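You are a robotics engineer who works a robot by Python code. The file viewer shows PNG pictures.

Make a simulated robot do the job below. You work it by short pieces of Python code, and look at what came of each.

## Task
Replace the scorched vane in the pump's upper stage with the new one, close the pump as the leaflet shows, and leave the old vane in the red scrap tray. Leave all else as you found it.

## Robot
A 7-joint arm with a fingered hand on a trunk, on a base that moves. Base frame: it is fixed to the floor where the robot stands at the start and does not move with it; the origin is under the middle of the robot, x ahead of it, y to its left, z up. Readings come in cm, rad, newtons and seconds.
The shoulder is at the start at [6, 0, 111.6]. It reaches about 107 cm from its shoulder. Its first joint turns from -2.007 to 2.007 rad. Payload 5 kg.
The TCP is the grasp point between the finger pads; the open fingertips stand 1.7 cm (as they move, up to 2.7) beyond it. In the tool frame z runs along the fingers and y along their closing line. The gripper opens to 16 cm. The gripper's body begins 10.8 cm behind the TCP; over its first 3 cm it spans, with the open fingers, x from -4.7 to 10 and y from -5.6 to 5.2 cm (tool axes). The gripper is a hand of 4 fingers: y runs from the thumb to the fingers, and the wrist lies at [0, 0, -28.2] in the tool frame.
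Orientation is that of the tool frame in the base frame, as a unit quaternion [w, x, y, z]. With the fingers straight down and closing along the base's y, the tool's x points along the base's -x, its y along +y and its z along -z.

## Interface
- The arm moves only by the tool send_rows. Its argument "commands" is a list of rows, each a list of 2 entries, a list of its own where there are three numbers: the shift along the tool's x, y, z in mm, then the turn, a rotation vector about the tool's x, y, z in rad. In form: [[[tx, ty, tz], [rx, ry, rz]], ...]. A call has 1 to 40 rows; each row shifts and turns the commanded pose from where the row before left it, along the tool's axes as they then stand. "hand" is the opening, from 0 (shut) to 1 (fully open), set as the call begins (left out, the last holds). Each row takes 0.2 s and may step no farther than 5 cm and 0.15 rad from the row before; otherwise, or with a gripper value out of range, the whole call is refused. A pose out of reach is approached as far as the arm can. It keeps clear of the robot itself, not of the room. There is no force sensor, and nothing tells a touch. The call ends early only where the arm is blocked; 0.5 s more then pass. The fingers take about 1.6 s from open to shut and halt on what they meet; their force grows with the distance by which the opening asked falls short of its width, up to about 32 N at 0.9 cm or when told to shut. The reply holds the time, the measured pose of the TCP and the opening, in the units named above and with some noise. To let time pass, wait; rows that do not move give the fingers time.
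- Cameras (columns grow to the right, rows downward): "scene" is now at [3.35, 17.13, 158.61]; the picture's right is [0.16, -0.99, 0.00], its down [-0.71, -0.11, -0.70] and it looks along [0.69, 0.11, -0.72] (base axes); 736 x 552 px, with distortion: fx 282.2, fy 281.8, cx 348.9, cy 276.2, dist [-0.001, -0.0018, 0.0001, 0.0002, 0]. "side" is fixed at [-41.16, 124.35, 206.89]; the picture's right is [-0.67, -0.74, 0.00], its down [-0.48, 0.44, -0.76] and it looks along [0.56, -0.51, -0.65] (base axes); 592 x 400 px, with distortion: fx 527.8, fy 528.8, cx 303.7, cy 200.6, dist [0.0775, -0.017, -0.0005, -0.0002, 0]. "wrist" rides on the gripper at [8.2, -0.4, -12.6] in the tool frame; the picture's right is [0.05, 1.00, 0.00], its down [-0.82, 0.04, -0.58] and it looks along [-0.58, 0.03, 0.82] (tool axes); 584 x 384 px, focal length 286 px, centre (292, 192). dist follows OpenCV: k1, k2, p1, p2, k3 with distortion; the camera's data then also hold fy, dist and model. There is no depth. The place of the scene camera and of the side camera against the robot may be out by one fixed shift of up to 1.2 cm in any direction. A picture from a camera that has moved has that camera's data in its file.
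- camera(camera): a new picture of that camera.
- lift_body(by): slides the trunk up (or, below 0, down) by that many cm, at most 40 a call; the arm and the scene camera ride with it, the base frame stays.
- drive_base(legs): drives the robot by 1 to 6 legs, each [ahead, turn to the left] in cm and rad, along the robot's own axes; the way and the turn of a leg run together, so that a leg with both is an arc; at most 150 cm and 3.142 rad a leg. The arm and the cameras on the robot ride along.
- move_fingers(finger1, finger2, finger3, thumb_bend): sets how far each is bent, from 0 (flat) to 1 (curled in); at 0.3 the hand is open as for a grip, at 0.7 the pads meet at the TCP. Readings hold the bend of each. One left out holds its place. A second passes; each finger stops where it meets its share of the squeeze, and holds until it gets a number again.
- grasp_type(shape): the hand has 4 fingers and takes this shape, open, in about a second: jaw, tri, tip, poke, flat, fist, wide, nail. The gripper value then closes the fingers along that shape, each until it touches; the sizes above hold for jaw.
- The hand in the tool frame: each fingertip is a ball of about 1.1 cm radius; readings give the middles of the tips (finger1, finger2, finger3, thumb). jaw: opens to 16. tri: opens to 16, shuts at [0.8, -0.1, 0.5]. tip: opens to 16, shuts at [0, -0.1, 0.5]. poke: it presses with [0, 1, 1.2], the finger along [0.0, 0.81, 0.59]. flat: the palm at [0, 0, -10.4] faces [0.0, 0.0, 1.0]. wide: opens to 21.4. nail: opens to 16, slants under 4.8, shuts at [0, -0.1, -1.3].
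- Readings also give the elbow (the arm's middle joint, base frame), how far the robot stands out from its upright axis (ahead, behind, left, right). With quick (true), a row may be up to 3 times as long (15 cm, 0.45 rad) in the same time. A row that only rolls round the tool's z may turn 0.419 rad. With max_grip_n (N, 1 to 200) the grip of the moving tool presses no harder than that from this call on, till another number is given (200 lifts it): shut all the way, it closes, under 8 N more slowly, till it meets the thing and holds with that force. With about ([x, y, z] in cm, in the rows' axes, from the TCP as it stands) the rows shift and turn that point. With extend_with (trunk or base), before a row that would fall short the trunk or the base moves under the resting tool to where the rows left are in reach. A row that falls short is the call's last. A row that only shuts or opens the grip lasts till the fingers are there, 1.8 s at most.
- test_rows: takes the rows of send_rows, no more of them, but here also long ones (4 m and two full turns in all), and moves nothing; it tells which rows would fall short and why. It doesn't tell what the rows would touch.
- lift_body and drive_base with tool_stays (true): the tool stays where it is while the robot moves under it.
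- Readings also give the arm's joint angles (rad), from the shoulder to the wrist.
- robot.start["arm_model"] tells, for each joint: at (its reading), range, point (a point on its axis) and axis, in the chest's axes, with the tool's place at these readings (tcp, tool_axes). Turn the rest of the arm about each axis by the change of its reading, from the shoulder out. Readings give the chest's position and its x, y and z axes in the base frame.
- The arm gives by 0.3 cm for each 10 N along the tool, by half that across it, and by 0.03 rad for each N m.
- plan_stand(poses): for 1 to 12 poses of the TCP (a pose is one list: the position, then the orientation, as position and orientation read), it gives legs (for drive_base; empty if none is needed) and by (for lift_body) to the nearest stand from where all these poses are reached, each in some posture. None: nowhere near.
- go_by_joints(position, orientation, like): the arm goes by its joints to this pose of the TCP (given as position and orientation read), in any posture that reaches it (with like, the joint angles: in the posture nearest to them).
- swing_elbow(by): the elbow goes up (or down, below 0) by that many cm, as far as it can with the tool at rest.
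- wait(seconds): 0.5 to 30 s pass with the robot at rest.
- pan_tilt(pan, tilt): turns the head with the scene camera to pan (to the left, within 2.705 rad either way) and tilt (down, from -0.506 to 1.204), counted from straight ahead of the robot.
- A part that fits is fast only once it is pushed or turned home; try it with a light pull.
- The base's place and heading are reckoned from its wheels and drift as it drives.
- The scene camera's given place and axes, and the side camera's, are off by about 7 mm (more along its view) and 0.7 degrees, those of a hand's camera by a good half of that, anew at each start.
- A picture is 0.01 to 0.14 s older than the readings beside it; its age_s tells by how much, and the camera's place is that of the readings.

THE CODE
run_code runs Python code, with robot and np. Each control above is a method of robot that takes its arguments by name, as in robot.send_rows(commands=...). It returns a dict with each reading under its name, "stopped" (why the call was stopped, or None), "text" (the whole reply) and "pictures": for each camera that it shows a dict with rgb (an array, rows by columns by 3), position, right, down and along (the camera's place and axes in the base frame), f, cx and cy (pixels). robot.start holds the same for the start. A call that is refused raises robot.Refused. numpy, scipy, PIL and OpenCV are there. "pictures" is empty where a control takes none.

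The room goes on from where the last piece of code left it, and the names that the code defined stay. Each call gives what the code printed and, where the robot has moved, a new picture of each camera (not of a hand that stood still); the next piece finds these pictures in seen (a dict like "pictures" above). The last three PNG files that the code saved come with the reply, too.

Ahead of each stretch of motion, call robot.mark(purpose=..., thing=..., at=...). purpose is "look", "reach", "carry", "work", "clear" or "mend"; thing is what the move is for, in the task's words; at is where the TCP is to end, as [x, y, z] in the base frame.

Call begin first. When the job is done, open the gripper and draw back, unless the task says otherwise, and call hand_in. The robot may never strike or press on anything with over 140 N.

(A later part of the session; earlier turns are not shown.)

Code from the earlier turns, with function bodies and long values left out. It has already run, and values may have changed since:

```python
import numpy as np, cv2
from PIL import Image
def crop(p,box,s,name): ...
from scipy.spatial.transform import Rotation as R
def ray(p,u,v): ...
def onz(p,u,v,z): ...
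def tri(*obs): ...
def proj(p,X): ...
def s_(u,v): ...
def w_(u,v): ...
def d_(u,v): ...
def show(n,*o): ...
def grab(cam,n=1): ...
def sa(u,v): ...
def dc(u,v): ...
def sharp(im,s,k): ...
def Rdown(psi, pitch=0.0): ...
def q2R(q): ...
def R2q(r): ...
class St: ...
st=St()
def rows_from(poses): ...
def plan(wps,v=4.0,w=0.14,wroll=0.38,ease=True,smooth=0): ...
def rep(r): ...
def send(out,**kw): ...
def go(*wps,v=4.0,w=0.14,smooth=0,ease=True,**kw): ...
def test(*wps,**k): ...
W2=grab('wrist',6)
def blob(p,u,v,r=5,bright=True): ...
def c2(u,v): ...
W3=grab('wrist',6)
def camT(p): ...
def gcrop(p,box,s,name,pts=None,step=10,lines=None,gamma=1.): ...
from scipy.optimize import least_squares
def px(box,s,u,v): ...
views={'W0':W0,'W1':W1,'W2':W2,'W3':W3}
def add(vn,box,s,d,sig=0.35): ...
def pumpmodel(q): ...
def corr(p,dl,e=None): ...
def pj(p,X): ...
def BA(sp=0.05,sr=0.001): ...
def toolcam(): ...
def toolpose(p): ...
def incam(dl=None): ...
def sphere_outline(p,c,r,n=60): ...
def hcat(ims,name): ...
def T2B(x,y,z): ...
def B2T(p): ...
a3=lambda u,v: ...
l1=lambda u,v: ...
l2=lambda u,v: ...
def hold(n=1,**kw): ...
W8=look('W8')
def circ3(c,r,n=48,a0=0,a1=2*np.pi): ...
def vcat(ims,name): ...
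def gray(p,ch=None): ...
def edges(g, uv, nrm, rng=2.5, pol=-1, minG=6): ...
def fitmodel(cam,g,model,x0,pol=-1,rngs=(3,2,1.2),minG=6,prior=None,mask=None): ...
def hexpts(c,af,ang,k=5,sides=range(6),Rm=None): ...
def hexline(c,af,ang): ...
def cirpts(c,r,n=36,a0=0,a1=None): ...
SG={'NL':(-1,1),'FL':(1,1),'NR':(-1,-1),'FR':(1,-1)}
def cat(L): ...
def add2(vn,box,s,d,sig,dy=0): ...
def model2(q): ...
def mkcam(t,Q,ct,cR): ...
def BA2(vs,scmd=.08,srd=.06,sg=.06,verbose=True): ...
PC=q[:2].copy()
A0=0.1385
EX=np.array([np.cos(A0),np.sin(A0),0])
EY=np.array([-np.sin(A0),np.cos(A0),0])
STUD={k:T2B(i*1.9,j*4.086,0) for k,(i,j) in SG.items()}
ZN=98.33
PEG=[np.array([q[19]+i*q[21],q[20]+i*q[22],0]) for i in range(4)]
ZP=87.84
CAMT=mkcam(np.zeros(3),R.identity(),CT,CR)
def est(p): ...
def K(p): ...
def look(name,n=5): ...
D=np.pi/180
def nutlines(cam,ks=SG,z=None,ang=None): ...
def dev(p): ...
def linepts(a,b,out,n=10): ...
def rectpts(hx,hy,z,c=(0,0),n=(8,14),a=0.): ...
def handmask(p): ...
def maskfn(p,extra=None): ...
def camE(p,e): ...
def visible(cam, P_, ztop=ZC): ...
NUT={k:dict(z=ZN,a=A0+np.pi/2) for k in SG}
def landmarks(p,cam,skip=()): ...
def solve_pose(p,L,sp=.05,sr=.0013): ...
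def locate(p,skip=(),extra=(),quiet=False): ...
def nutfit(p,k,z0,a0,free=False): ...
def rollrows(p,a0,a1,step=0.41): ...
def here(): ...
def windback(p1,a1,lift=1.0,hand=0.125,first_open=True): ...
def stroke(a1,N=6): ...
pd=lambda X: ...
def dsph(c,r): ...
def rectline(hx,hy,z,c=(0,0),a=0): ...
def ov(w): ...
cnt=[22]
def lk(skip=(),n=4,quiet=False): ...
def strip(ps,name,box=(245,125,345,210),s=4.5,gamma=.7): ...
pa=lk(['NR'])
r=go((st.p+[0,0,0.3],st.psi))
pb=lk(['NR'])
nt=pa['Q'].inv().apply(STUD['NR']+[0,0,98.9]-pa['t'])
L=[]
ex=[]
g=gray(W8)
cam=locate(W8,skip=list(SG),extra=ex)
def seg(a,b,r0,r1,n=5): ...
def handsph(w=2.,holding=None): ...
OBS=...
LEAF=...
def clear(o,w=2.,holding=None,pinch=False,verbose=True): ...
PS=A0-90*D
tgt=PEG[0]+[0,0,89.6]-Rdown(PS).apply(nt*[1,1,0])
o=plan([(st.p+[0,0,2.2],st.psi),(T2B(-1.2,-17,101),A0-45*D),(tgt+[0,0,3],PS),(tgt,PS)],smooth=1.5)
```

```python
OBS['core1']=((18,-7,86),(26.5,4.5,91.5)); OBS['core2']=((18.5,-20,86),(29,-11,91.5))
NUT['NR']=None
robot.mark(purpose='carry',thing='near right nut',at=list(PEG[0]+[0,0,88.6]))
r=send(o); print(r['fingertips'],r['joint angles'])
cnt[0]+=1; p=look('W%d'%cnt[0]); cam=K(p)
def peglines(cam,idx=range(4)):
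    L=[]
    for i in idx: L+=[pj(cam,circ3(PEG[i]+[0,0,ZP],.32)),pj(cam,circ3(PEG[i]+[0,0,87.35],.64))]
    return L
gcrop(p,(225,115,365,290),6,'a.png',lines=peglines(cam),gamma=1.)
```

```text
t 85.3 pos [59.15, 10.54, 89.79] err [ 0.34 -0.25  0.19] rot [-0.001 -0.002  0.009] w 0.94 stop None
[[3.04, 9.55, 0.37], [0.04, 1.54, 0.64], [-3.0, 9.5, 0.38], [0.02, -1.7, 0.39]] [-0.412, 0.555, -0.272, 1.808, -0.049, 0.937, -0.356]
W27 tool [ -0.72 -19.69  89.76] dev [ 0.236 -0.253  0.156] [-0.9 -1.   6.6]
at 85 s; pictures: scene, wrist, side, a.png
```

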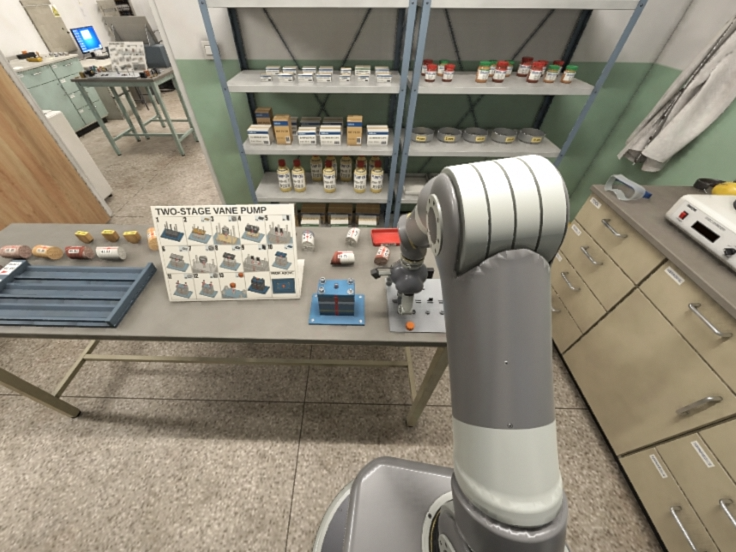

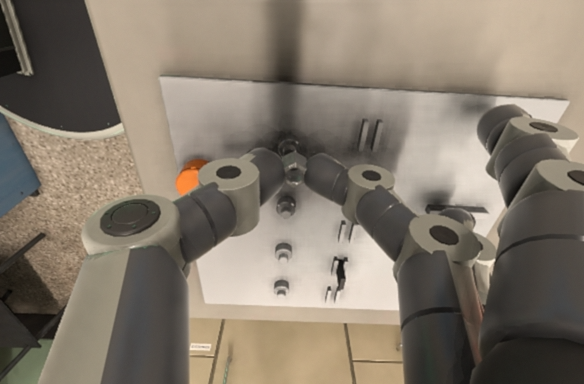

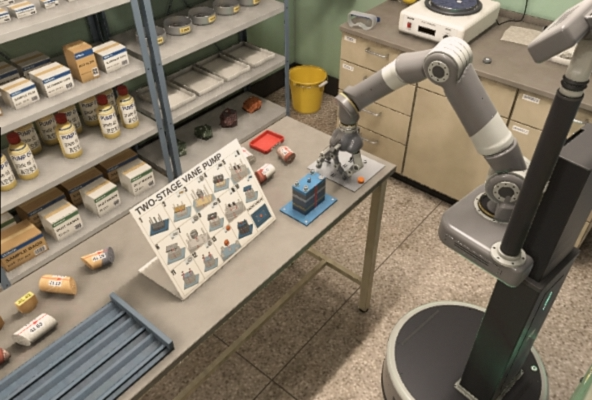

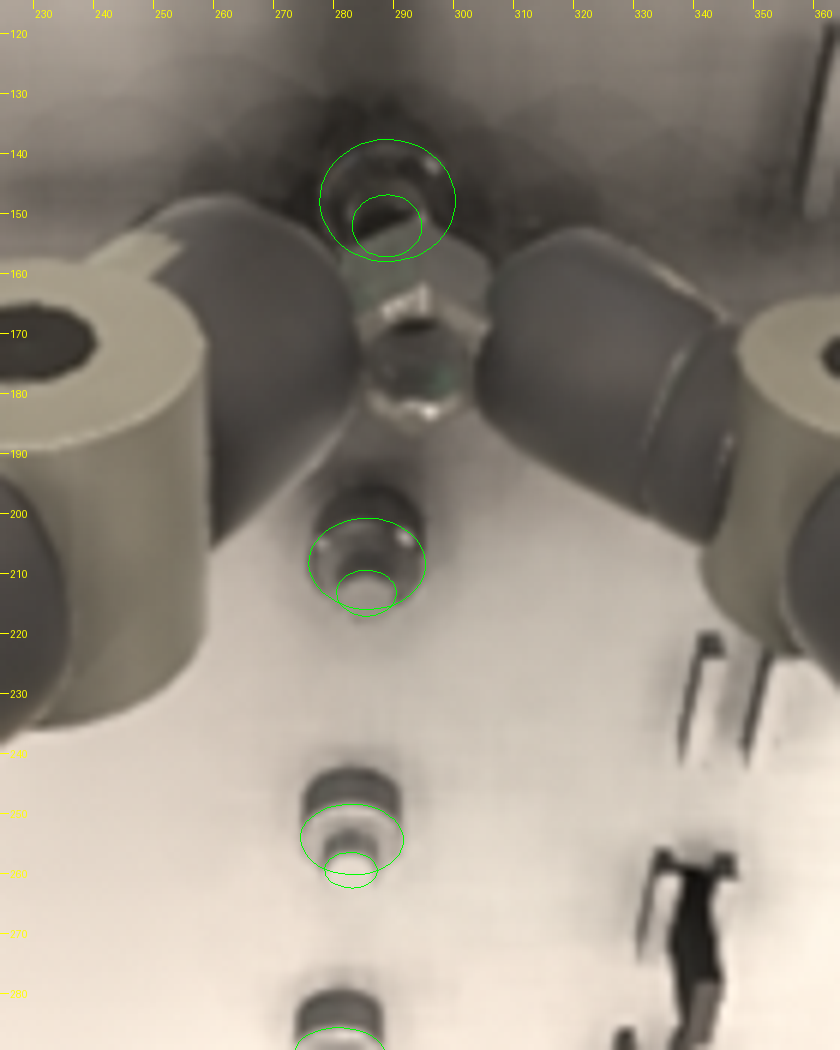

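```python
MATC=B2T([63.621,4.855,0])[:2]
PEGN=[None]*4   # nuts on pegs
def matparts(cam,skip=()):
    L=[]
    for i in range(4):
        if i in skip: continue
        dv=cam['position']-PEG[i]; a=np.arctan2(dv[1],dv[0])
        L.append((cirpts(PEG[i]+[0,0,86.66],.64,9,a-1.2,a+1.2),1))
        if PEGN[i] is None:
            L.append((cirpts(PEG[i]+[0,0,87.33],.63,9,a-1.2,a+1.2),-1)); L.append((cirpts(PEG[i]+[0,0,87.82],.32,5,a-1.,a+1.),-1))
        else: L.append((hexpts(PEG[i]+PEGN[i]['d']+[0,0,88.54],1.27,PEGN[i]['a'],3),-1))
    L.append((rectpts(10.938,9.945,86.58,MATC,n=(16,16),a=.0015),-1))
    return L
def locate_e(p,parts,extra=(),rngs=(3,1.8,1.2),sp=.06,sr=.0015,sig=.7,quiet=False,mask=None,e0=None):
    g=gray(p); mf=maskfn(p); e=np.zeros(6) if e0 is None else e0
    P_,Pt,Po=cat([q[0] for q in parts]); pol=np.concatenate([[q[1]]*len(q[0][0]) for q in parts])
    front=((P_-K(p)['position'])@K(p)['along'])>3
    for rng in rngs:
        cam=camE(p,e); uv=pj(cam,P_); t=pj(cam,Pt)-uv; t/=np.linalg.norm(t,axis=1)[:,None]
        n=np.stack([t[:,1],-t[:,0]],1); n*=np.sign(((pj(cam,Po)-uv)*n).sum(1))[:,None]
        use=mf(uv)&front
        if mask is not None: use&=mask(uv)
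        E=uv.copy(); ok=np.zeros(len(uv),bool)
        for pl in set(pol):
            m=(pol==pl)&use
            if m.any(): E[m],ok[m],_=edges(g,uv[m],n[m],rng,pl,8)
        def f(x):
            c=camE(p,x); r=((pj(c,P_[ok])-E[ok])*n[ok]).sum(1)/sig
            r=np.sign(r)*np.sqrt(np.log1p((r/.7)**2))*.7
            ex=np.concatenate([(pj(c,X)[0]-u)/s for _,X,u,s in extra]) if len(extra) else []
            return np.r_[r,ex,x[:3]/sp,x[3:]/sr]
        s=least_squares(f,e,x_scale=[.05]*3+[.002]*3); e=s.x
    t,Q=est(p); p['t']=t+e[:3]; p['Q']=R.from_rotvec(e[3:])*Q; p['cam']=camE(p,e); p['E']=E[ok]
    if not quiet: print('  loc_e n',ok.sum(),'/',use.sum(),'med',np.median(np.abs(s.fun[:ok.sum()])*sig).round(2),'shift',e[:3].round(3),(e[3:]*1e3).round(1),'tool',B2T(p['t']),'dev',(p['t']-p['cmd'][0]).round(3))
    return p['cam']
notnut=lambda uv:~((abs(uv[:,0]-293)<18)&(uv[:,1]>150)&(uv[:,1]<190))
cam=locate_e(p,matparts(K(p)),mask=notnut)
def inhand(p,z0=0.04,a0=np.pi/2,x0=0.,y0=0.):
    g=gray(p)
    x,i=fitmodel(CAMT,g,lambda x:hexpts([x[0],x[1],z0],1.27,x[2],5,sides=[1,2,4,5]),[x0,y0,a0],rngs=(2,1.3,1),prior=[.3,.3,.2],minG=4)
    return x,i
for w in (pa,pb,p): x,i=inhand(w,x0=.07,y0=-.05); print(x.round(3),i['n'],round(i['rms'],2))
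nutw=p['t']+p['Q'].apply([x[0],x[1],1.24]); print('nut bottom - peg',(nutw-PEG[0]).round(3))
hcat([gcrop(p,(150,60,580,330),2,None,pts=p['E'],step=0),gcrop(p,(265,130,325,200),8,None,lines=peglines(cam,[0])+[pj(CAMT,hexline([x[0],x[1],.04],1.27,x[2]))],gamma=.5)],'a.png')
```

```text
loc_e n 101 / 122 med 0.2 shift [-0.005 -0.001 -0.038] [0.1 0.3 0.4] tool [ -0.73 -19.69  89.72] dev [ 0.231 -0.254  0.118]
[ 0.076 -0.028  1.58 ] 20 0.06
[ 0.085 -0.016  1.579] 20 0.08
[0.075 0.026 1.557] 14 0.06
nut bottom - peg [ 0.336 -0.235 88.478]
at 85 s; pictures: a.png
```

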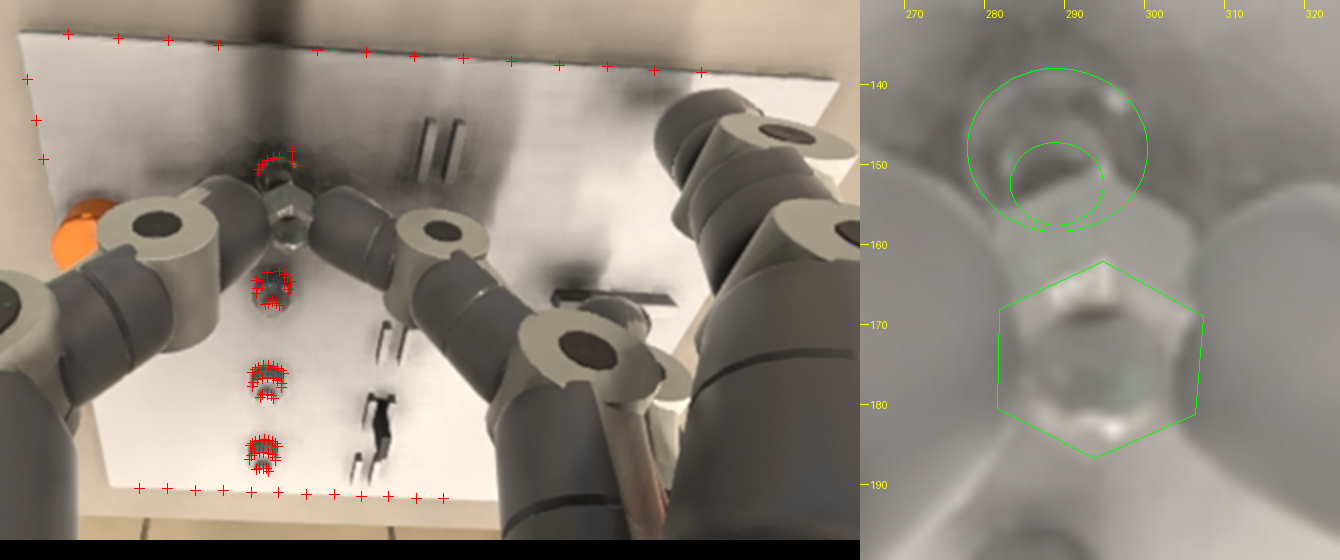

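```python
nt=np.array([.08,-.005,.04])
def off(p,nt,target,h=1.2):
    b=p['t']+p['Q'].apply(nt+[0,0,h]); d=b-target; print('  offset',d.round(3)); return d
def lkm(n=4,mask=notnut,skip=()):
    cnt[0]+=1; p=look('W%d'%cnt[0],n); locate_e(p,matparts(K(p),skip),mask=mask); return p
d=off(p,nt,PEG[0]+[0,0,ZP+0.2])
r=go((st.p-d,st.psi),v=0.3)
p=lkm(); d=off(p,nt,PEG[0]+[0,0,ZP+0.2])
gcrop(p,(255,125,335,225),8,'a.png',lines=peglines(p['cam'],[0,1]),gamma=.5)
```

```text
offset [ 0.305 -0.234  0.438]
t 85.9 pos [58.57, 10.98, 89.24] err [ 0.06 -0.04  0.08] rot [0.    0.    0.009] w 0.94 stop None
W28 tool [ -1.18 -19.19  89.25] dev [ 0.021 -0.058  0.084] [0.6 0.6 6. ]
  loc_e n 95 / 103 med 0.21 shift [ 0.097  0.015 -0.04 ] [-0.2  0.1  1.3] tool [ -1.08 -19.19  89.21] dev [ 0.117 -0.043  0.044]
  offset [-0.115  0.213 -0.074]
at 86 s; pictures: scene, wrist, side, a.png
```

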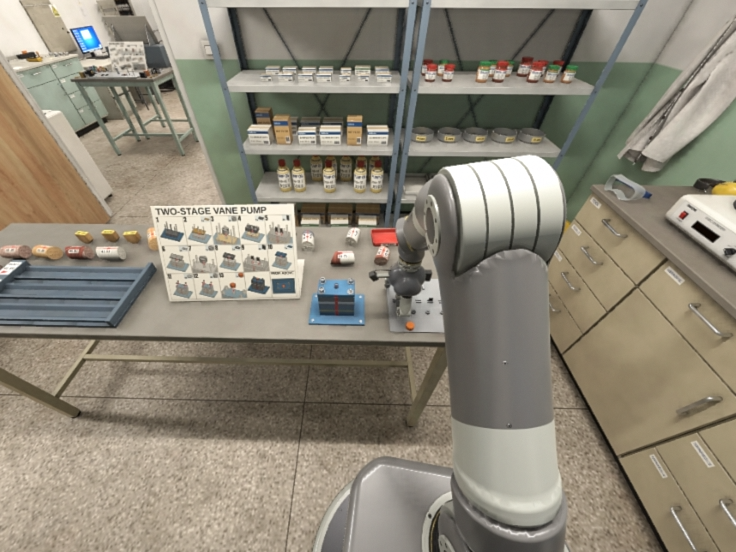

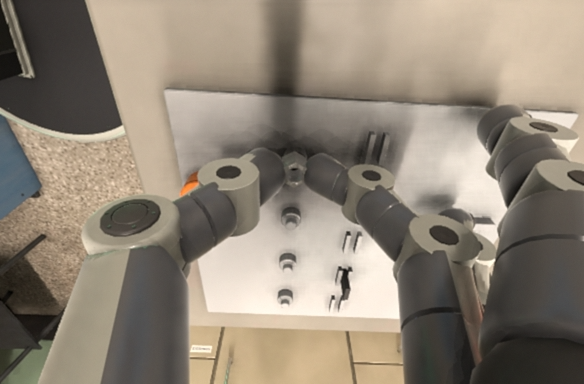

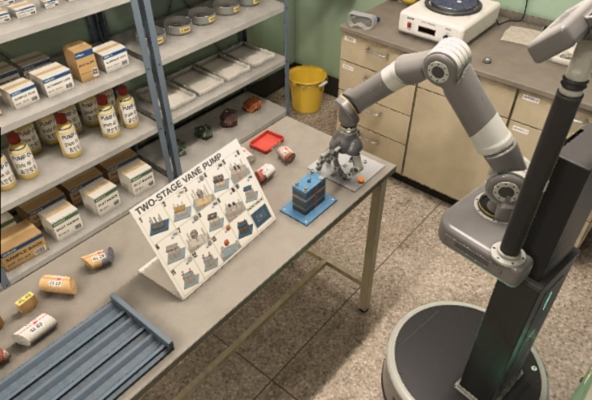

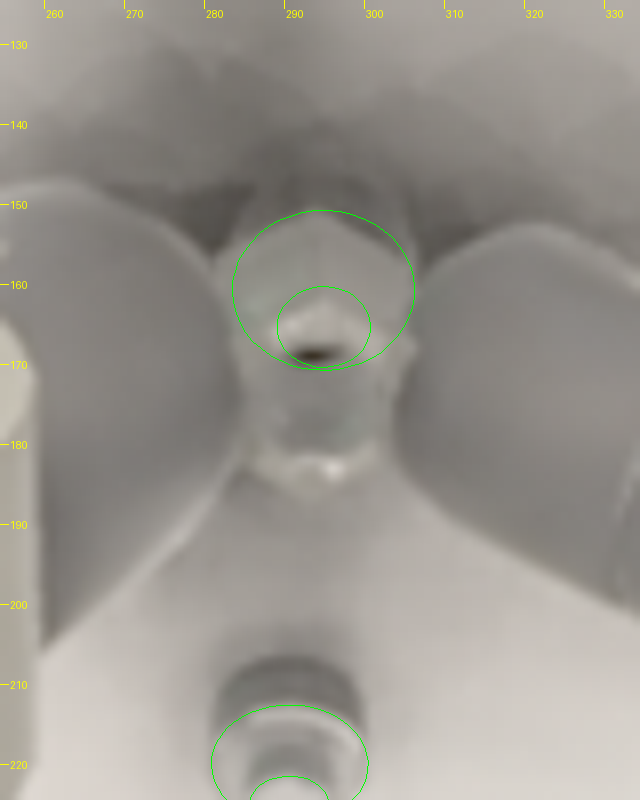

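```python
r=go((st.p-0.65*d*[1,1,0],st.psi))
p=lkm(); d=off(p,nt,PEG[0]+[0,0,ZP+0.2])
```

```text
t 86.5 pos [58.66, 10.8, 89.13] err [ 0.08 -0.08 -0.03] rot [-0.001 -0.002  0.009] w 0.94 stop None
W29 tool [ -1.08 -19.35  89.15] dev [ 0.061 -0.062 -0.012] [ 0.  -0.5  7.1]
  loc_e n 96 / 108 med 0.18 shift [0.018 0.01  0.019] [-0.4  0.2  0.7] tool [ -1.06 -19.34  89.17] dev [ 0.079 -0.052  0.007]
  offset [-0.077  0.064 -0.111]
at 86 s; pictures: scene, wrist, side
```

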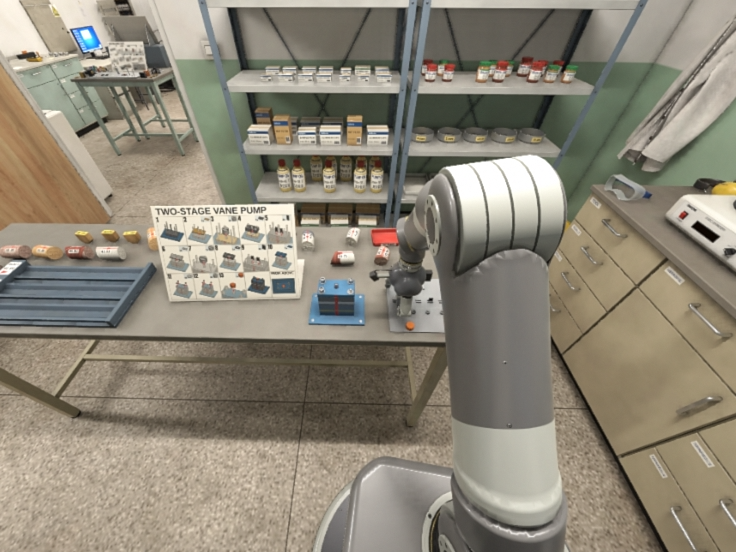

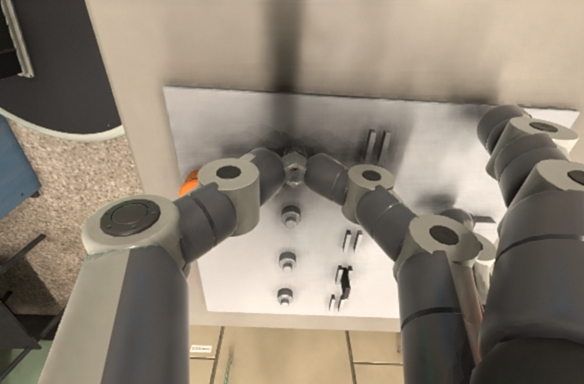

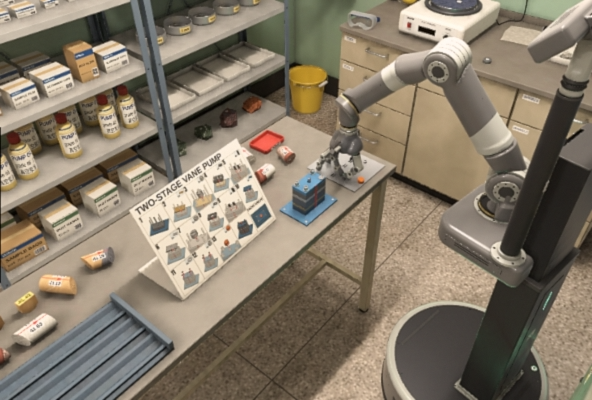

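```python
def pathrows(*pts): return np.array([np.r_[q,st.psi,st.pitch] for q in pts])
p0=st.p-0.8*d*[1,1,0]
r=send(pathrows(p0,p0-[0,0,.15],p0-[0,0,.35],p0-[0,0,.55]))
p=lkm(); d=off(p,nt,PEG[0]+[0,0,87.35]); x,i=inhand(p,x0=.07,y0=-.02); print(x.round(3),i['n'],round(i['rms'],2))
gcrop(p,(255,125,335,225),8,'a.png',lines=peglines(p['cam'],[1]),gamma=.5)
```

```text
t 87.4 pos [58.74, 10.7, 88.76] err [ 0.09 -0.13  0.15] rot [-0.001 -0.002  0.009] w 0.94 stop None
W30 tool [ -1.03 -19.45  88.76] dev [ 0.07  -0.098  0.15 ] [-0.5 -0.4  6.9]
  loc_e n 88 / 102 med 0.17 shift [ 0.007  0.032 -0.113] [0.6 0.3 0.6] tool [ -1.01 -19.41  88.65] dev [ 0.077 -0.066  0.037]
  offset [-0.018 -0.001  0.059]
[0.07  0.015 1.565] 18 0.11
at 87 s; pictures: scene, wrist, side, a.png
```

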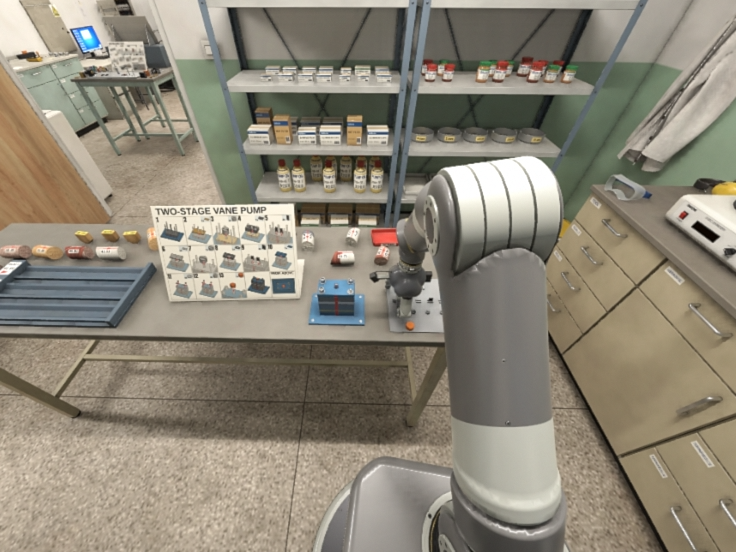

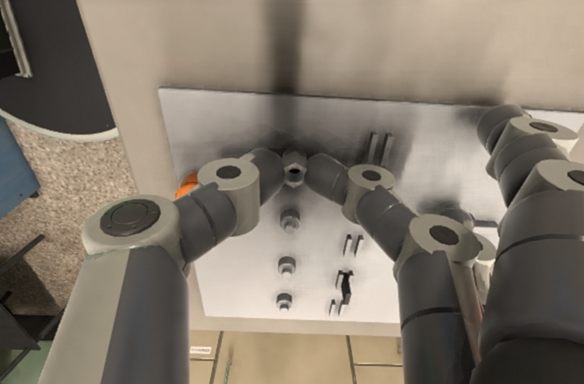

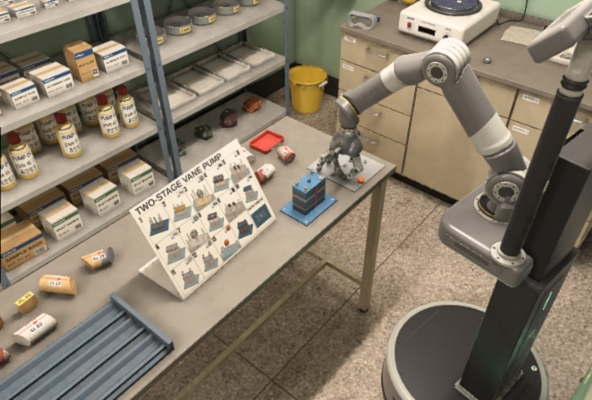

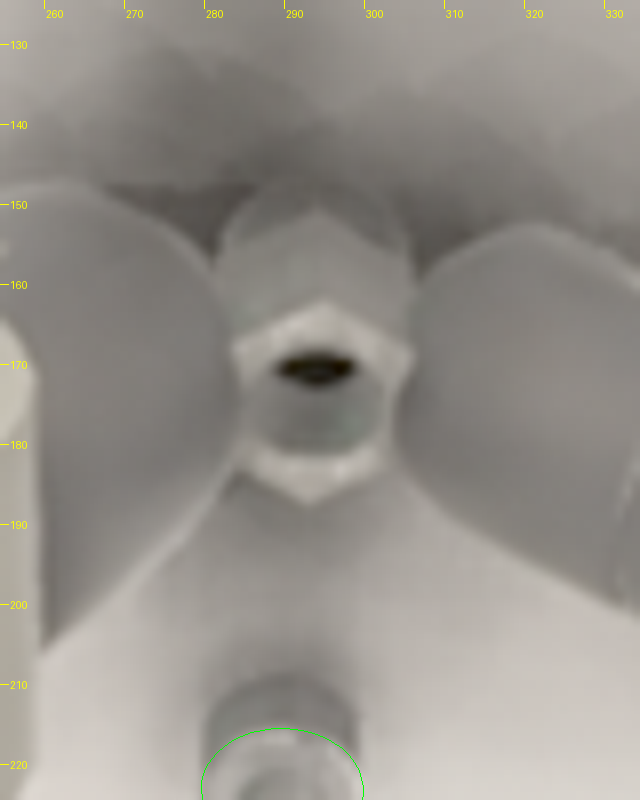

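```python
def fin(o,p1,dz=(0.45,0.15,0,0)):
    # gentle last rows straight down onto p1
    return np.vstack([o]+[np.r_[np.array(p1)+[0,0,k],o[-1][3],o[-1][4]] for k in dz])
robot.mark(purpose='clear',thing='near right nut',at=list(st.p+[0,0,3]))
r=hold(1,hand=0.125)
p=lkm(); PEGN[0]=dict(d=np.zeros(3),a=PS+np.pi/2); pq=p
robot.mark(purpose='reach',thing='near left nut',at=list(STUD['NL']+[0,0,98.7]))
t1=STUD['NL']+[0,0,100.4]
o=plan([(st.p+[0,0,4],st.psi),(T2B(-1.2,-16,101.5),A0-140*D),(t1+[0,0,1.0],A0-240*D)],smooth=2); o=fin(o,t1,(.4,0,0)); clear(o,2,None,pinch=True)
r=send(o); print(r['joint angles'])
p=lk(); strip([pq,p],'a.png',box=(225,105,365,225),s=5)
```

```text
t 88.7 pos [58.74, 10.71, 88.66] err [ 0.09 -0.12  0.05] rot [-0.001 -0.002  0.009] w 2.1 stop None
W31 tool [ -1.1  -19.44  88.61] dev [-0.008 -0.1   -0.007] [ 0.4 -0.2  6.8]
  loc_e n 99 / 105 med 0.18 shift [ 0.076  0.048 -0.072] [-0.3 -0.2  0.8] tool [ -1.02 -19.4   88.53] dev [ 0.068 -0.052 -0.078]
clear {'pump': 0.4, 'table': 0.3}
t 93.8 pos [54.5, 33.98, 100.35] err [-0.1   0.06 -0.05] rot [0.004 0.003 0.002] w 2.1 stop None
[-1.178, 0.66, -0.833, 1.536, 0.122, 1.391, 2.328]
W32 tool [ -2.04   4.16 100.33] dev [-0.149  0.053 -0.073] [2.5 2.1 1.1]
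  loc ['bFL', 'nNL', 'nFL'] shift [ 0.037 -0.039 -0.018] res 0.8 tool [ -2.01   4.12 100.31] dev [-0.111  0.014 -0.091]
at 94 s; pictures: scene, wrist, side, a.png
```

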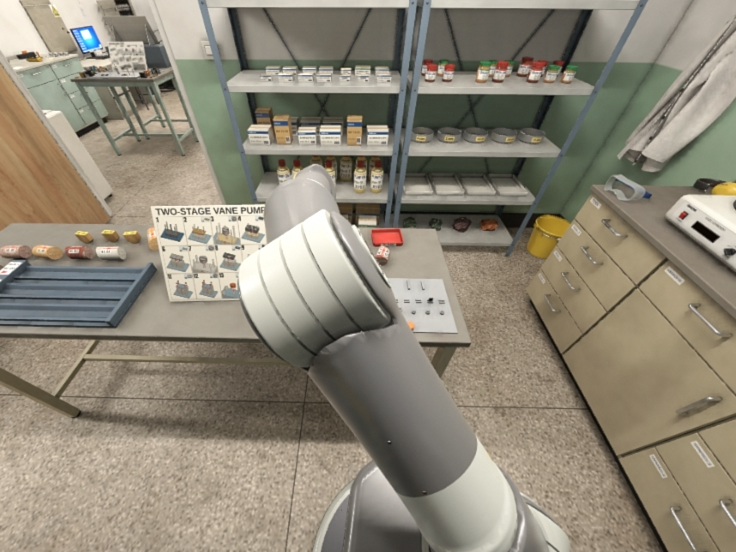

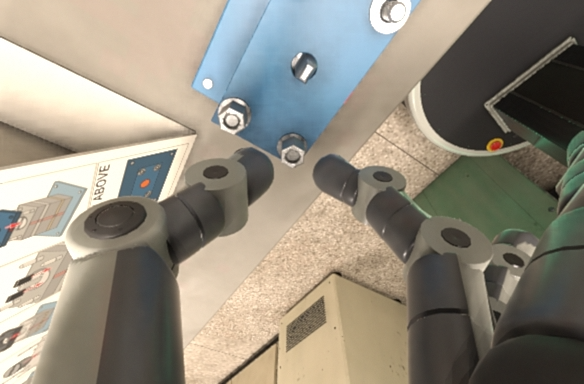

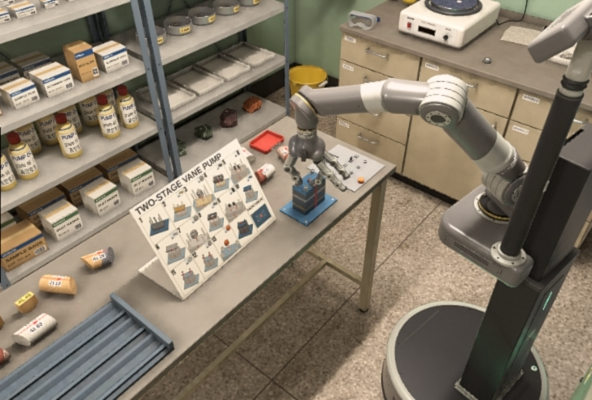

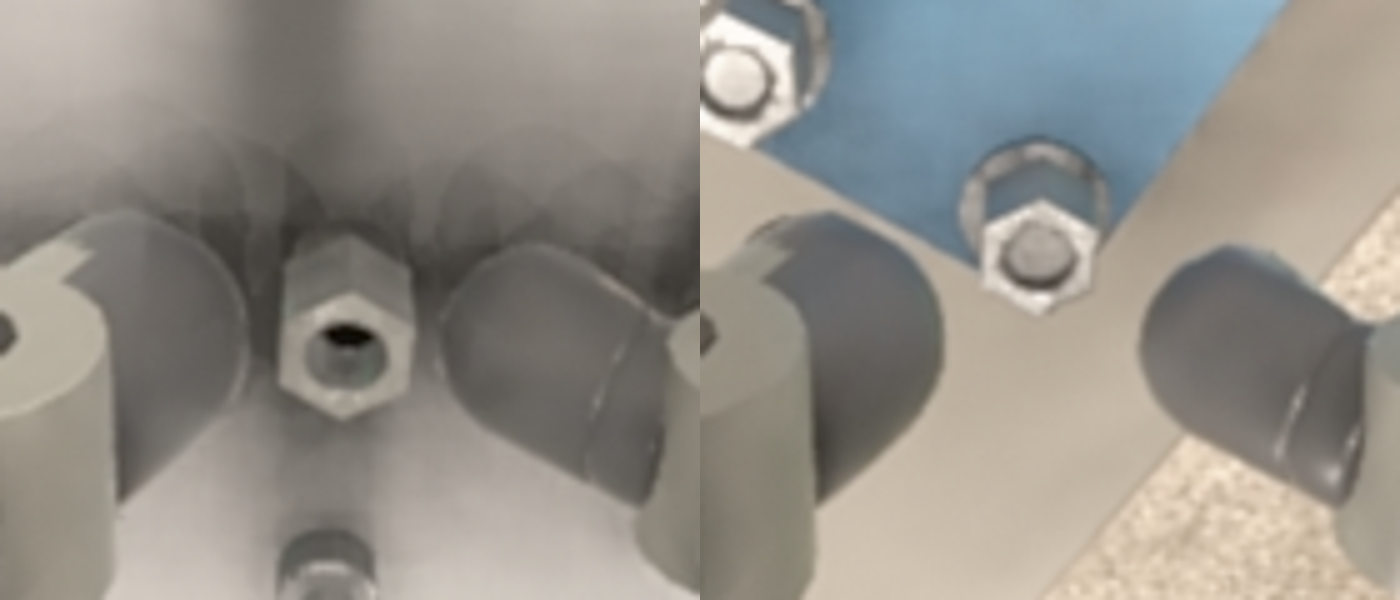

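```python
def cyc(k,ztop,a0,a1,B,N=10,sign=1,last=False,zmin=98.68,lift=1.1,aw=None):
    """one stroke a(now)->a1, then wind back to a0 unless last. returns the expected nut top"""
    turn=a1-st.psi
    r=stroke(a1,N=N); print('   tips',r['fingertips'][1],r['fingertips'][3],'j',r['joint angles'])
    ztop=ztop+0.125*turn/(2*np.pi)
    if not last: windback(STUD[k]+[0,0,max(zmin,ztop+0.02)]-B,a0,lift=lift)
    return ztop
B=np.array([-.08,0.,.0])
p1=STUD['NL']+[0,0,98.68]-B
print(clear(np.vstack([np.r_[p1,st.psi,0],rollrows(p1,st.psi,A0+60*D)]),2))
r=send(pathrows(p1+[0,0,.9],p1+[0,0,.3],p1))
robot.mark(purpose='work',thing='near left nut',at=list(STUD['NL']+[0,0,98.8]))
zt=ZN; ps=[]
for it in range(2):
    zt=cyc('NL',zt,A0-240*D,A0+60*D,B,N=16 if it==0 else 10)
    p=lk(['NL']); nutfit(p,'NL',zt,A0+np.pi/2); print('expected',zt); ps.append(p)
strip(ps,'a.png',s=7)
```

```text
clear {'pump': -1.1, 'leaf': 1.8}
{'pump': np.float64(-1.15), 'base': np.float64(9.88), 'table': np.float64(10.430000000000012), 'core1': np.float64(9.966459347789549), 'core2': np.float64(14.047836936038292), 'vane': np.float64(22.522724646017885), 'leaf': np.float64(1.8126514174846604)}
t 94.7 pos [54.61, 33.85, 98.55] err [-0.07 -0.07 -0.13] rot [0.003 0.001 0.002] w 2.12 stop None
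t 98.5 pos [54.33, 34.1, 99.5] err [-0.35  0.18  0.82] rot [ 0.006 -0.006  0.017] w 0.55 stop None
   tips [-0.03, 0.7, 0.46] [0.0, -0.99, 0.15] j [-0.37, 0.543, 0.335, 1.553, -0.541, 1.26, -2.372]
t 103.0 pos [54.58, 33.8, 98.7] err [-0.1  -0.12  0.02] rot [0.002 0.004 0.005] w 1.86 stop None
W33 tool [-1.99  4.03 98.72] dev [-0.158 -0.067  0.038] [1.3 2.4 3.8]
  loc ['bFL'] shift [ 0.048 -0.042 -0.015] res 0.6 tool [-1.95  3.98 98.7 ] dev [-0.111 -0.109  0.023]
  nut NL top 98.303 rise -0.027 angle off 2.5 side -0.014 29 0.18
expected 98.43416666666667
t 107.3 pos [54.56, 33.99, 99.08] err [-0.12  0.07  0.4 ] rot [-0.001 -0.003  0.018] w 0.93 stop None
   tips [0.0, 1.33, 0.61] [-0.02, -1.66, 0.35] j [-0.339, 0.555, 0.375, 1.553, -0.574, 1.264, -2.356]
t 112.2 pos [54.62, 34.03, 98.77] err [-0.06  0.11  0.09] rot [-0.001  0.003  0.008] w 2.02 stop None
W34 tool [-1.98  4.19 98.69] dev [-0.174  0.09   0.012] [-0.3  1.9  7.3]
  loc ['bFL'] shift [ 0.057 -0.015 -0.004] res 0.4 tool [-1.93  4.17 98.69] dev [-0.117  0.076  0.008]
  nut NL top 98.354 rise 0.024 angle off 5.2 side 0.009 27 0.19
expected 98.53833333333334
at 112 s; pictures: scene, wrist, side, a.png
```

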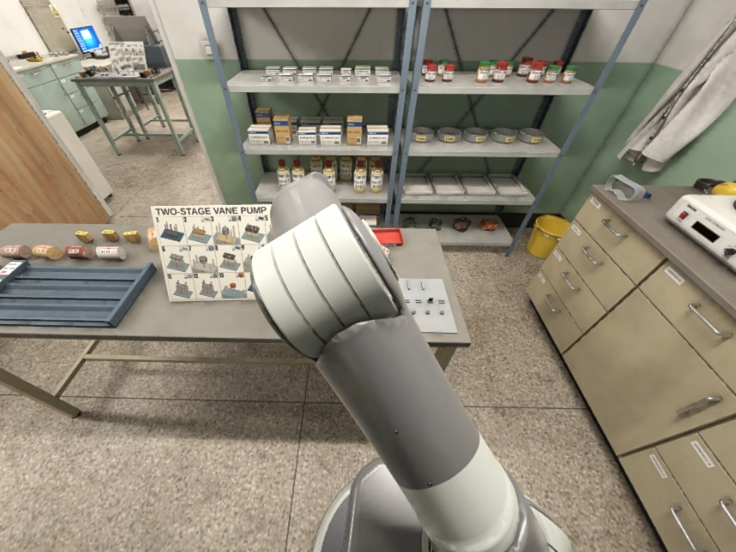

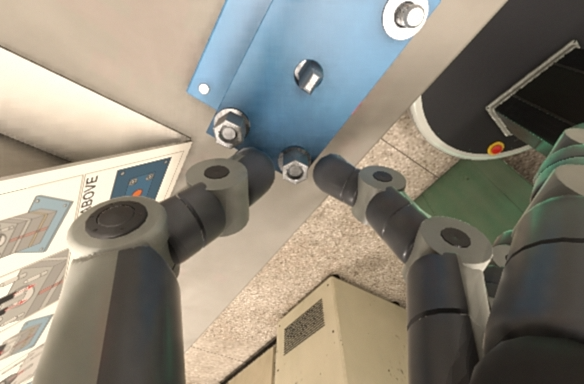

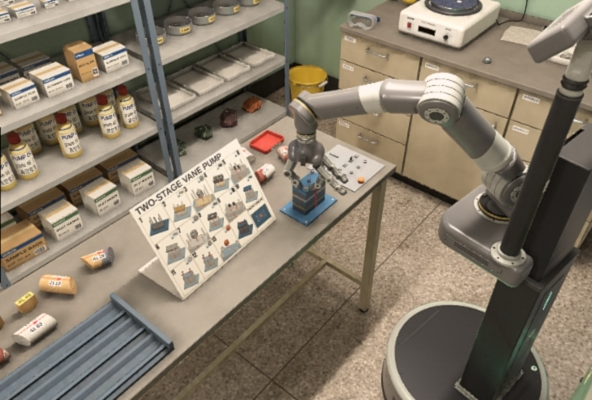

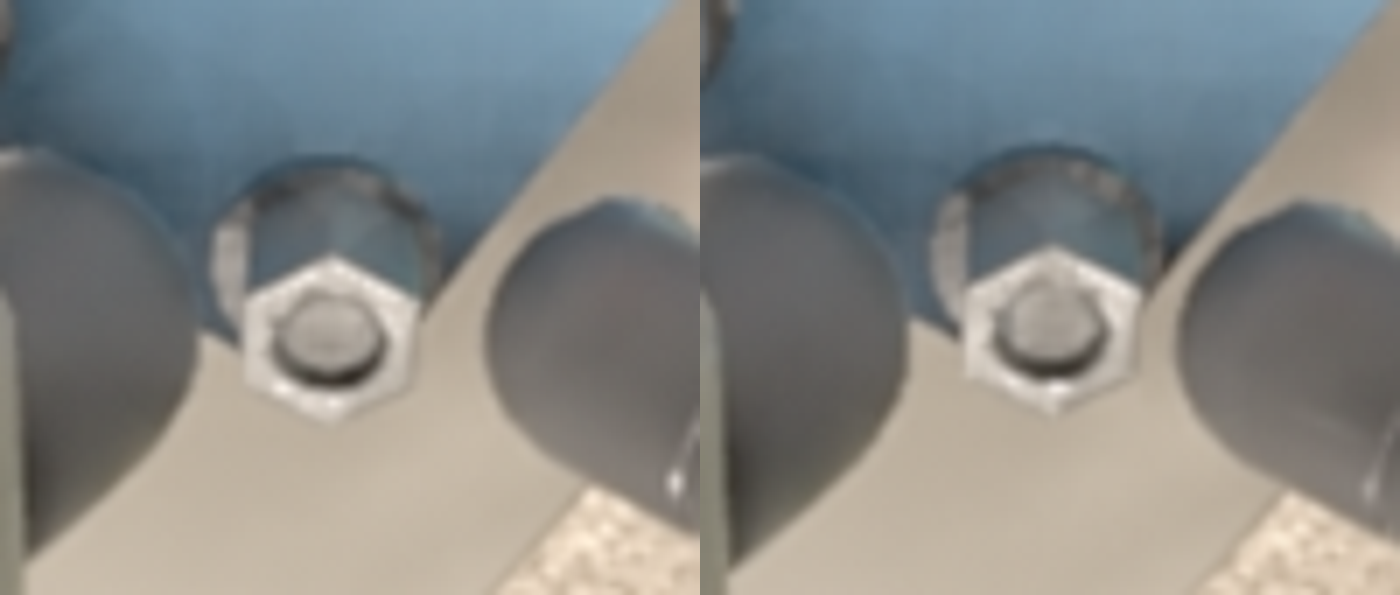

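```python
for w in ('W32','W33','W34'):
    print(w); nutfit(views[w],'FL',ZN,A0+np.pi/2)
for w in ('W9','W10','W15','W20','W22','W24'):
    print(w); 
    for k in ('FL','NL','FR'):
        if maskfn(views[w])(pj(views[w]['cam'],STUD[k]+[0,0,ZN]))[0]: nutfit(views[w],k,ZN,A0+np.pi/2)
hcat([gcrop(views[w],(200,90,330,200),5.5,None,gamma=.8) for w in ('W32','W34')],'a.png')
gcrop(views['W34'],(280,0,450,110),7,'b.png')
```

```text
W32
  nut FL top 98.336 rise 0.006 angle off 5.0 side 0.005 28 0.14
W33
  nut FL top 98.341 rise 0.011 angle off 7.4 side 0.004 24 0.17
W34
  nut FL top 98.381 rise 0.051 angle off 3.0 side 0.016 21 0.11
W9
  nut NL top 98.322 rise -0.008 angle off -1.3 side -0.022 27 0.16
  nut FR top 98.363 rise 0.033 angle off -1.3 side 0.009 30 0.2
W10
  nut NL top 98.344 rise 0.014 angle off 1.5 side 0.0 30 0.19
  nut FR top 98.454 rise 0.124 angle off 0.5 side 0.06 28 0.15
W15
  nut FL top 98.321 rise -0.009 angle off 0.7 side 0.006 27 0.19
  nut NL top 98.347 rise 0.017 angle off 1.5 side -0.004 30 0.12
W20
  nut NL top 98.331 rise 0.001 angle off 0.8 side -0.008 30 0.15
  nut FR top 98.421 rise 0.091 angle off 0.9 side 0.048 26 0.14
W22
  nut FL top 98.316 rise -0.014 angle off 5.2 side 0.007 27 0.24
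  nut NL top 98.342 rise 0.012 angle off -0.3 side -0.006 30 0.13
W24
  nut NL top 98.328 rise -0.002 angle off -1.4 side -0.007 30 0.17
  nut FR top 98.407 rise 0.077 angle off 0.9 side 0.061 28 0.18
at 112 s; pictures: a.png, b.png
```

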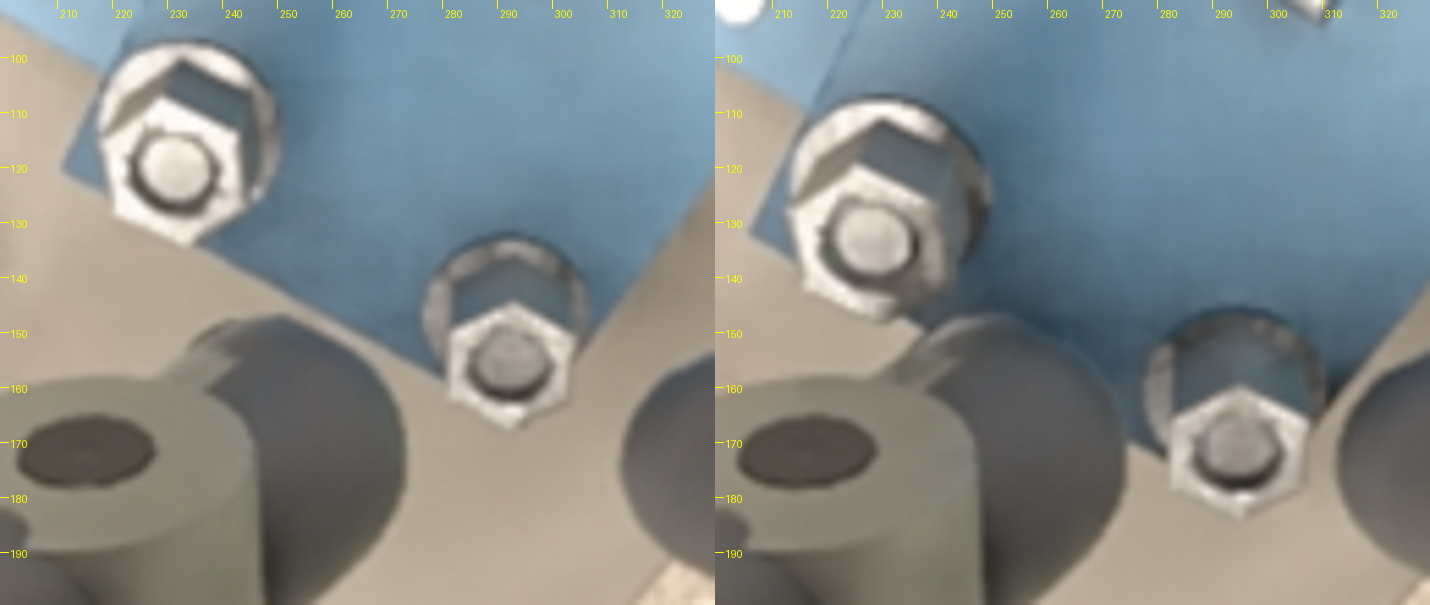

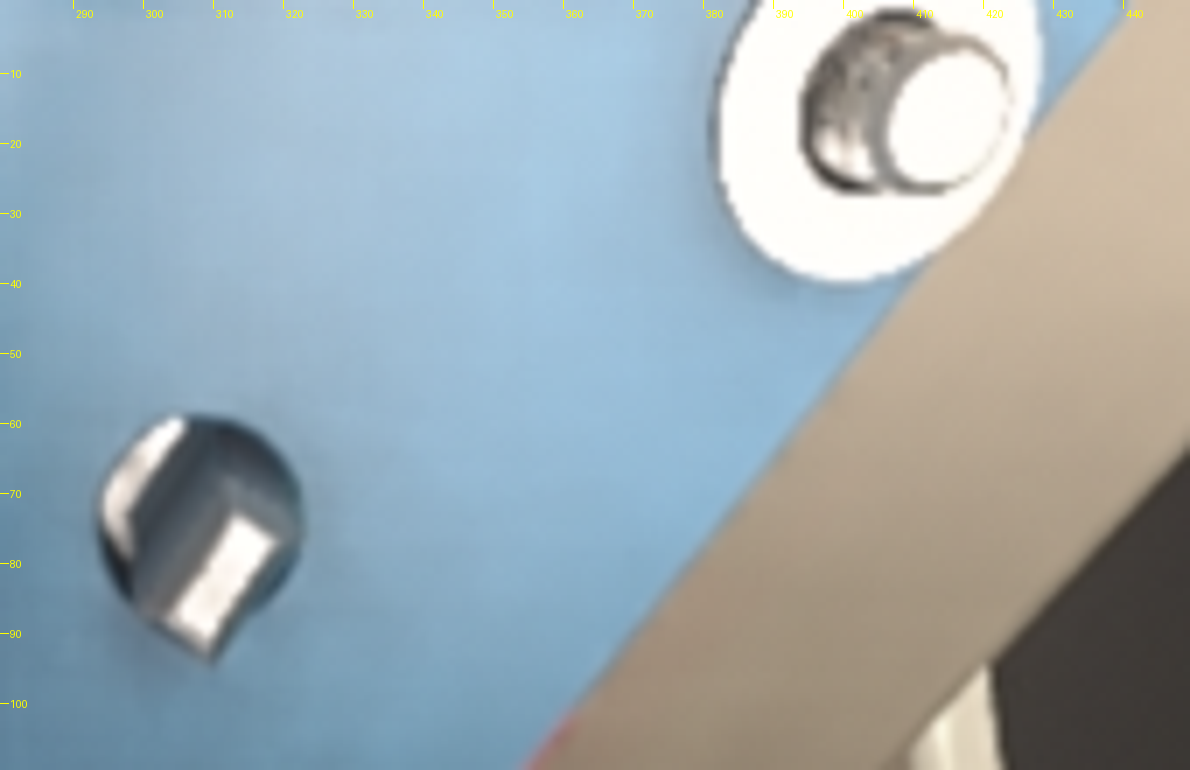

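```python
NUT['FL']['a']=A0+np.pi/2+5*D
robot.mark(purpose='mend',thing='near left nut',at=list(STUD['NL']+[0,0,98.55]))
p1=STUD['NL']+[0,0,98.55]-np.array([-.1,.03,0])
r=send(np.array([np.r_[p1,A0-236*D,0]]))
r=hold(4,hand=0.03,max_grip_n=24); print(r['fingertips'])
pa=lk(['NL'])
robot.mark(purpose='work',thing='near left nut',at=list(STUD['NL']+[0,0,98.6]))
r=send(np.array([np.r_[p1,st.psi+k*8*D,0] for k in range(1,5)])); print(r['fingertips'])
pb=lk(['NL']); strip([pa,pb],'a.png',s=7)
```

```text
t 112.9 pos [54.69, 33.88, 98.58] err [-0.01 -0.01  0.03] rot [0.001 0.002 0.009] w 2.1 stop None
t 114.4 pos [54.67, 33.83, 98.57] err [-0.03 -0.06  0.02] rot [-0.002  0.005  0.007] w 0.62 stop None
[[2.98, 10.82, -0.18], [-0.05, 1.14, 0.5], [-2.93, 10.83, -0.2], [-0.06, -1.42, 0.27]]
W35 tool [-1.97  4.   98.58] dev [-0.155 -0.061  0.028] [-1.7  3.5  5.5]
  loc ['bFL', 'nFL'] shift [ 0.063  0.031 -0.01 ] res 0.9 tool [-1.9   4.03 98.57] dev [-0.092 -0.029  0.018]
t 115.7 pos [54.48, 33.82, 98.54] err [-0.22 -0.07 -0.01] rot [-0.001 -0.006  0.01 ] w 0.65 stop None
[[3.05, 10.08, 0.33], [0.05, 1.0, 0.55], [-3.04, 10.03, 0.33], [0.03, -1.54, 0.35]]
W36 tool [-2.07  4.01 98.55] dev [-0.26  -0.07   0.005] [-1.  -4.8  8.5]
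  loc ['bFL', 'nFL'] shift [ 0.118 -0.037 -0.048] res 0.7 tool [-1.96  3.96 98.51] dev [-0.141 -0.107 -0.044]
at 116 s; pictures: scene, wrist, side, a.png
```

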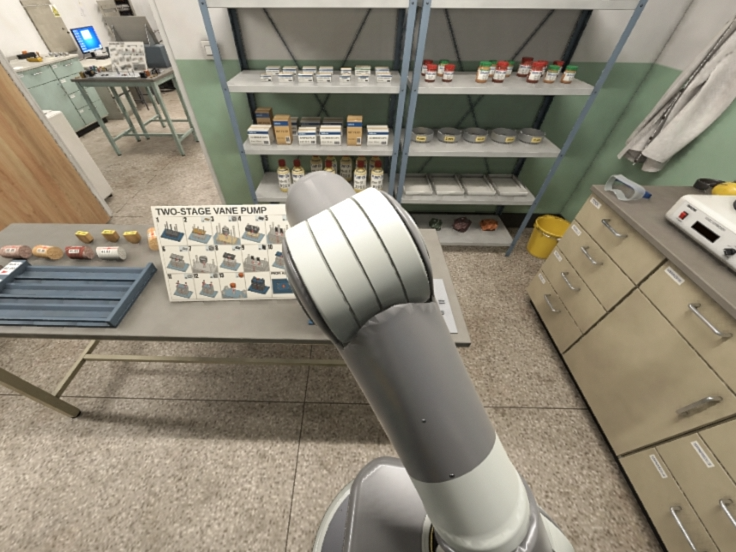

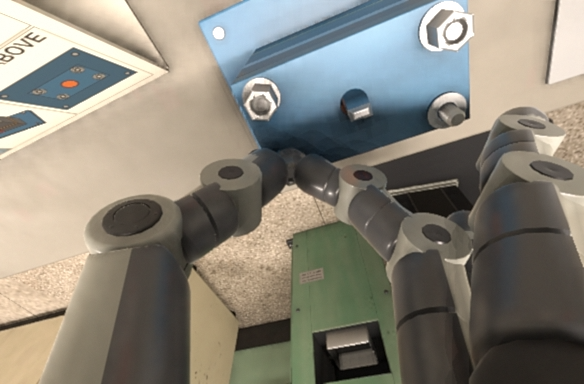

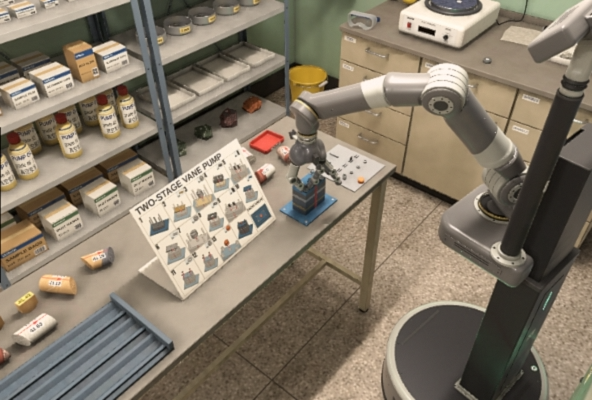

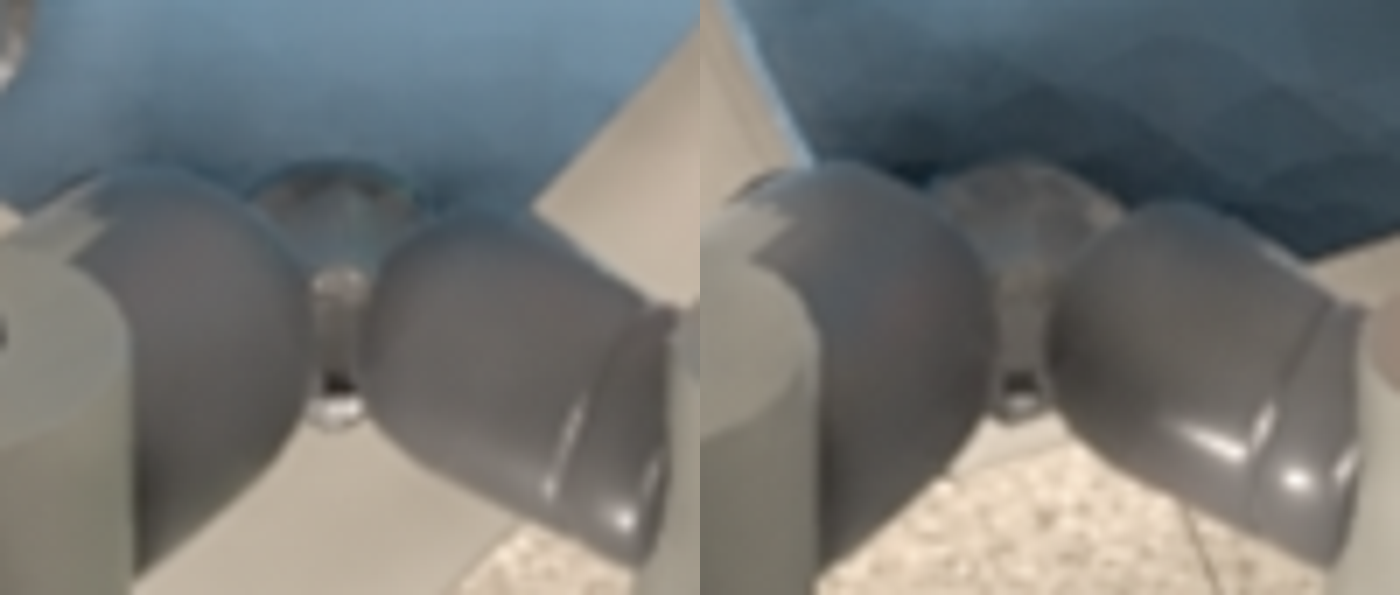

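```python
def stretch(p,box,s,lo=None,hi=None):
    f=p['f32'][box[1]:box[3],box[0]:box[2]]; lo=np.percentile(f,1) if lo is None else lo; hi=np.percentile(f,97) if hi is None else hi
    im=Image.fromarray((np.clip((f-lo)/(hi-lo),0,1)*255).astype(np.uint8)); return im.resize((int(im.width*s),int(im.height*s)),Image.BICUBIC)
pb2=grab('wrist',12)
hcat([stretch(w,(272,140,316,190),15,40,130) for w in (pa,pb2)],'a.png')
```

```text
at 116 s; pictures: a.png
```

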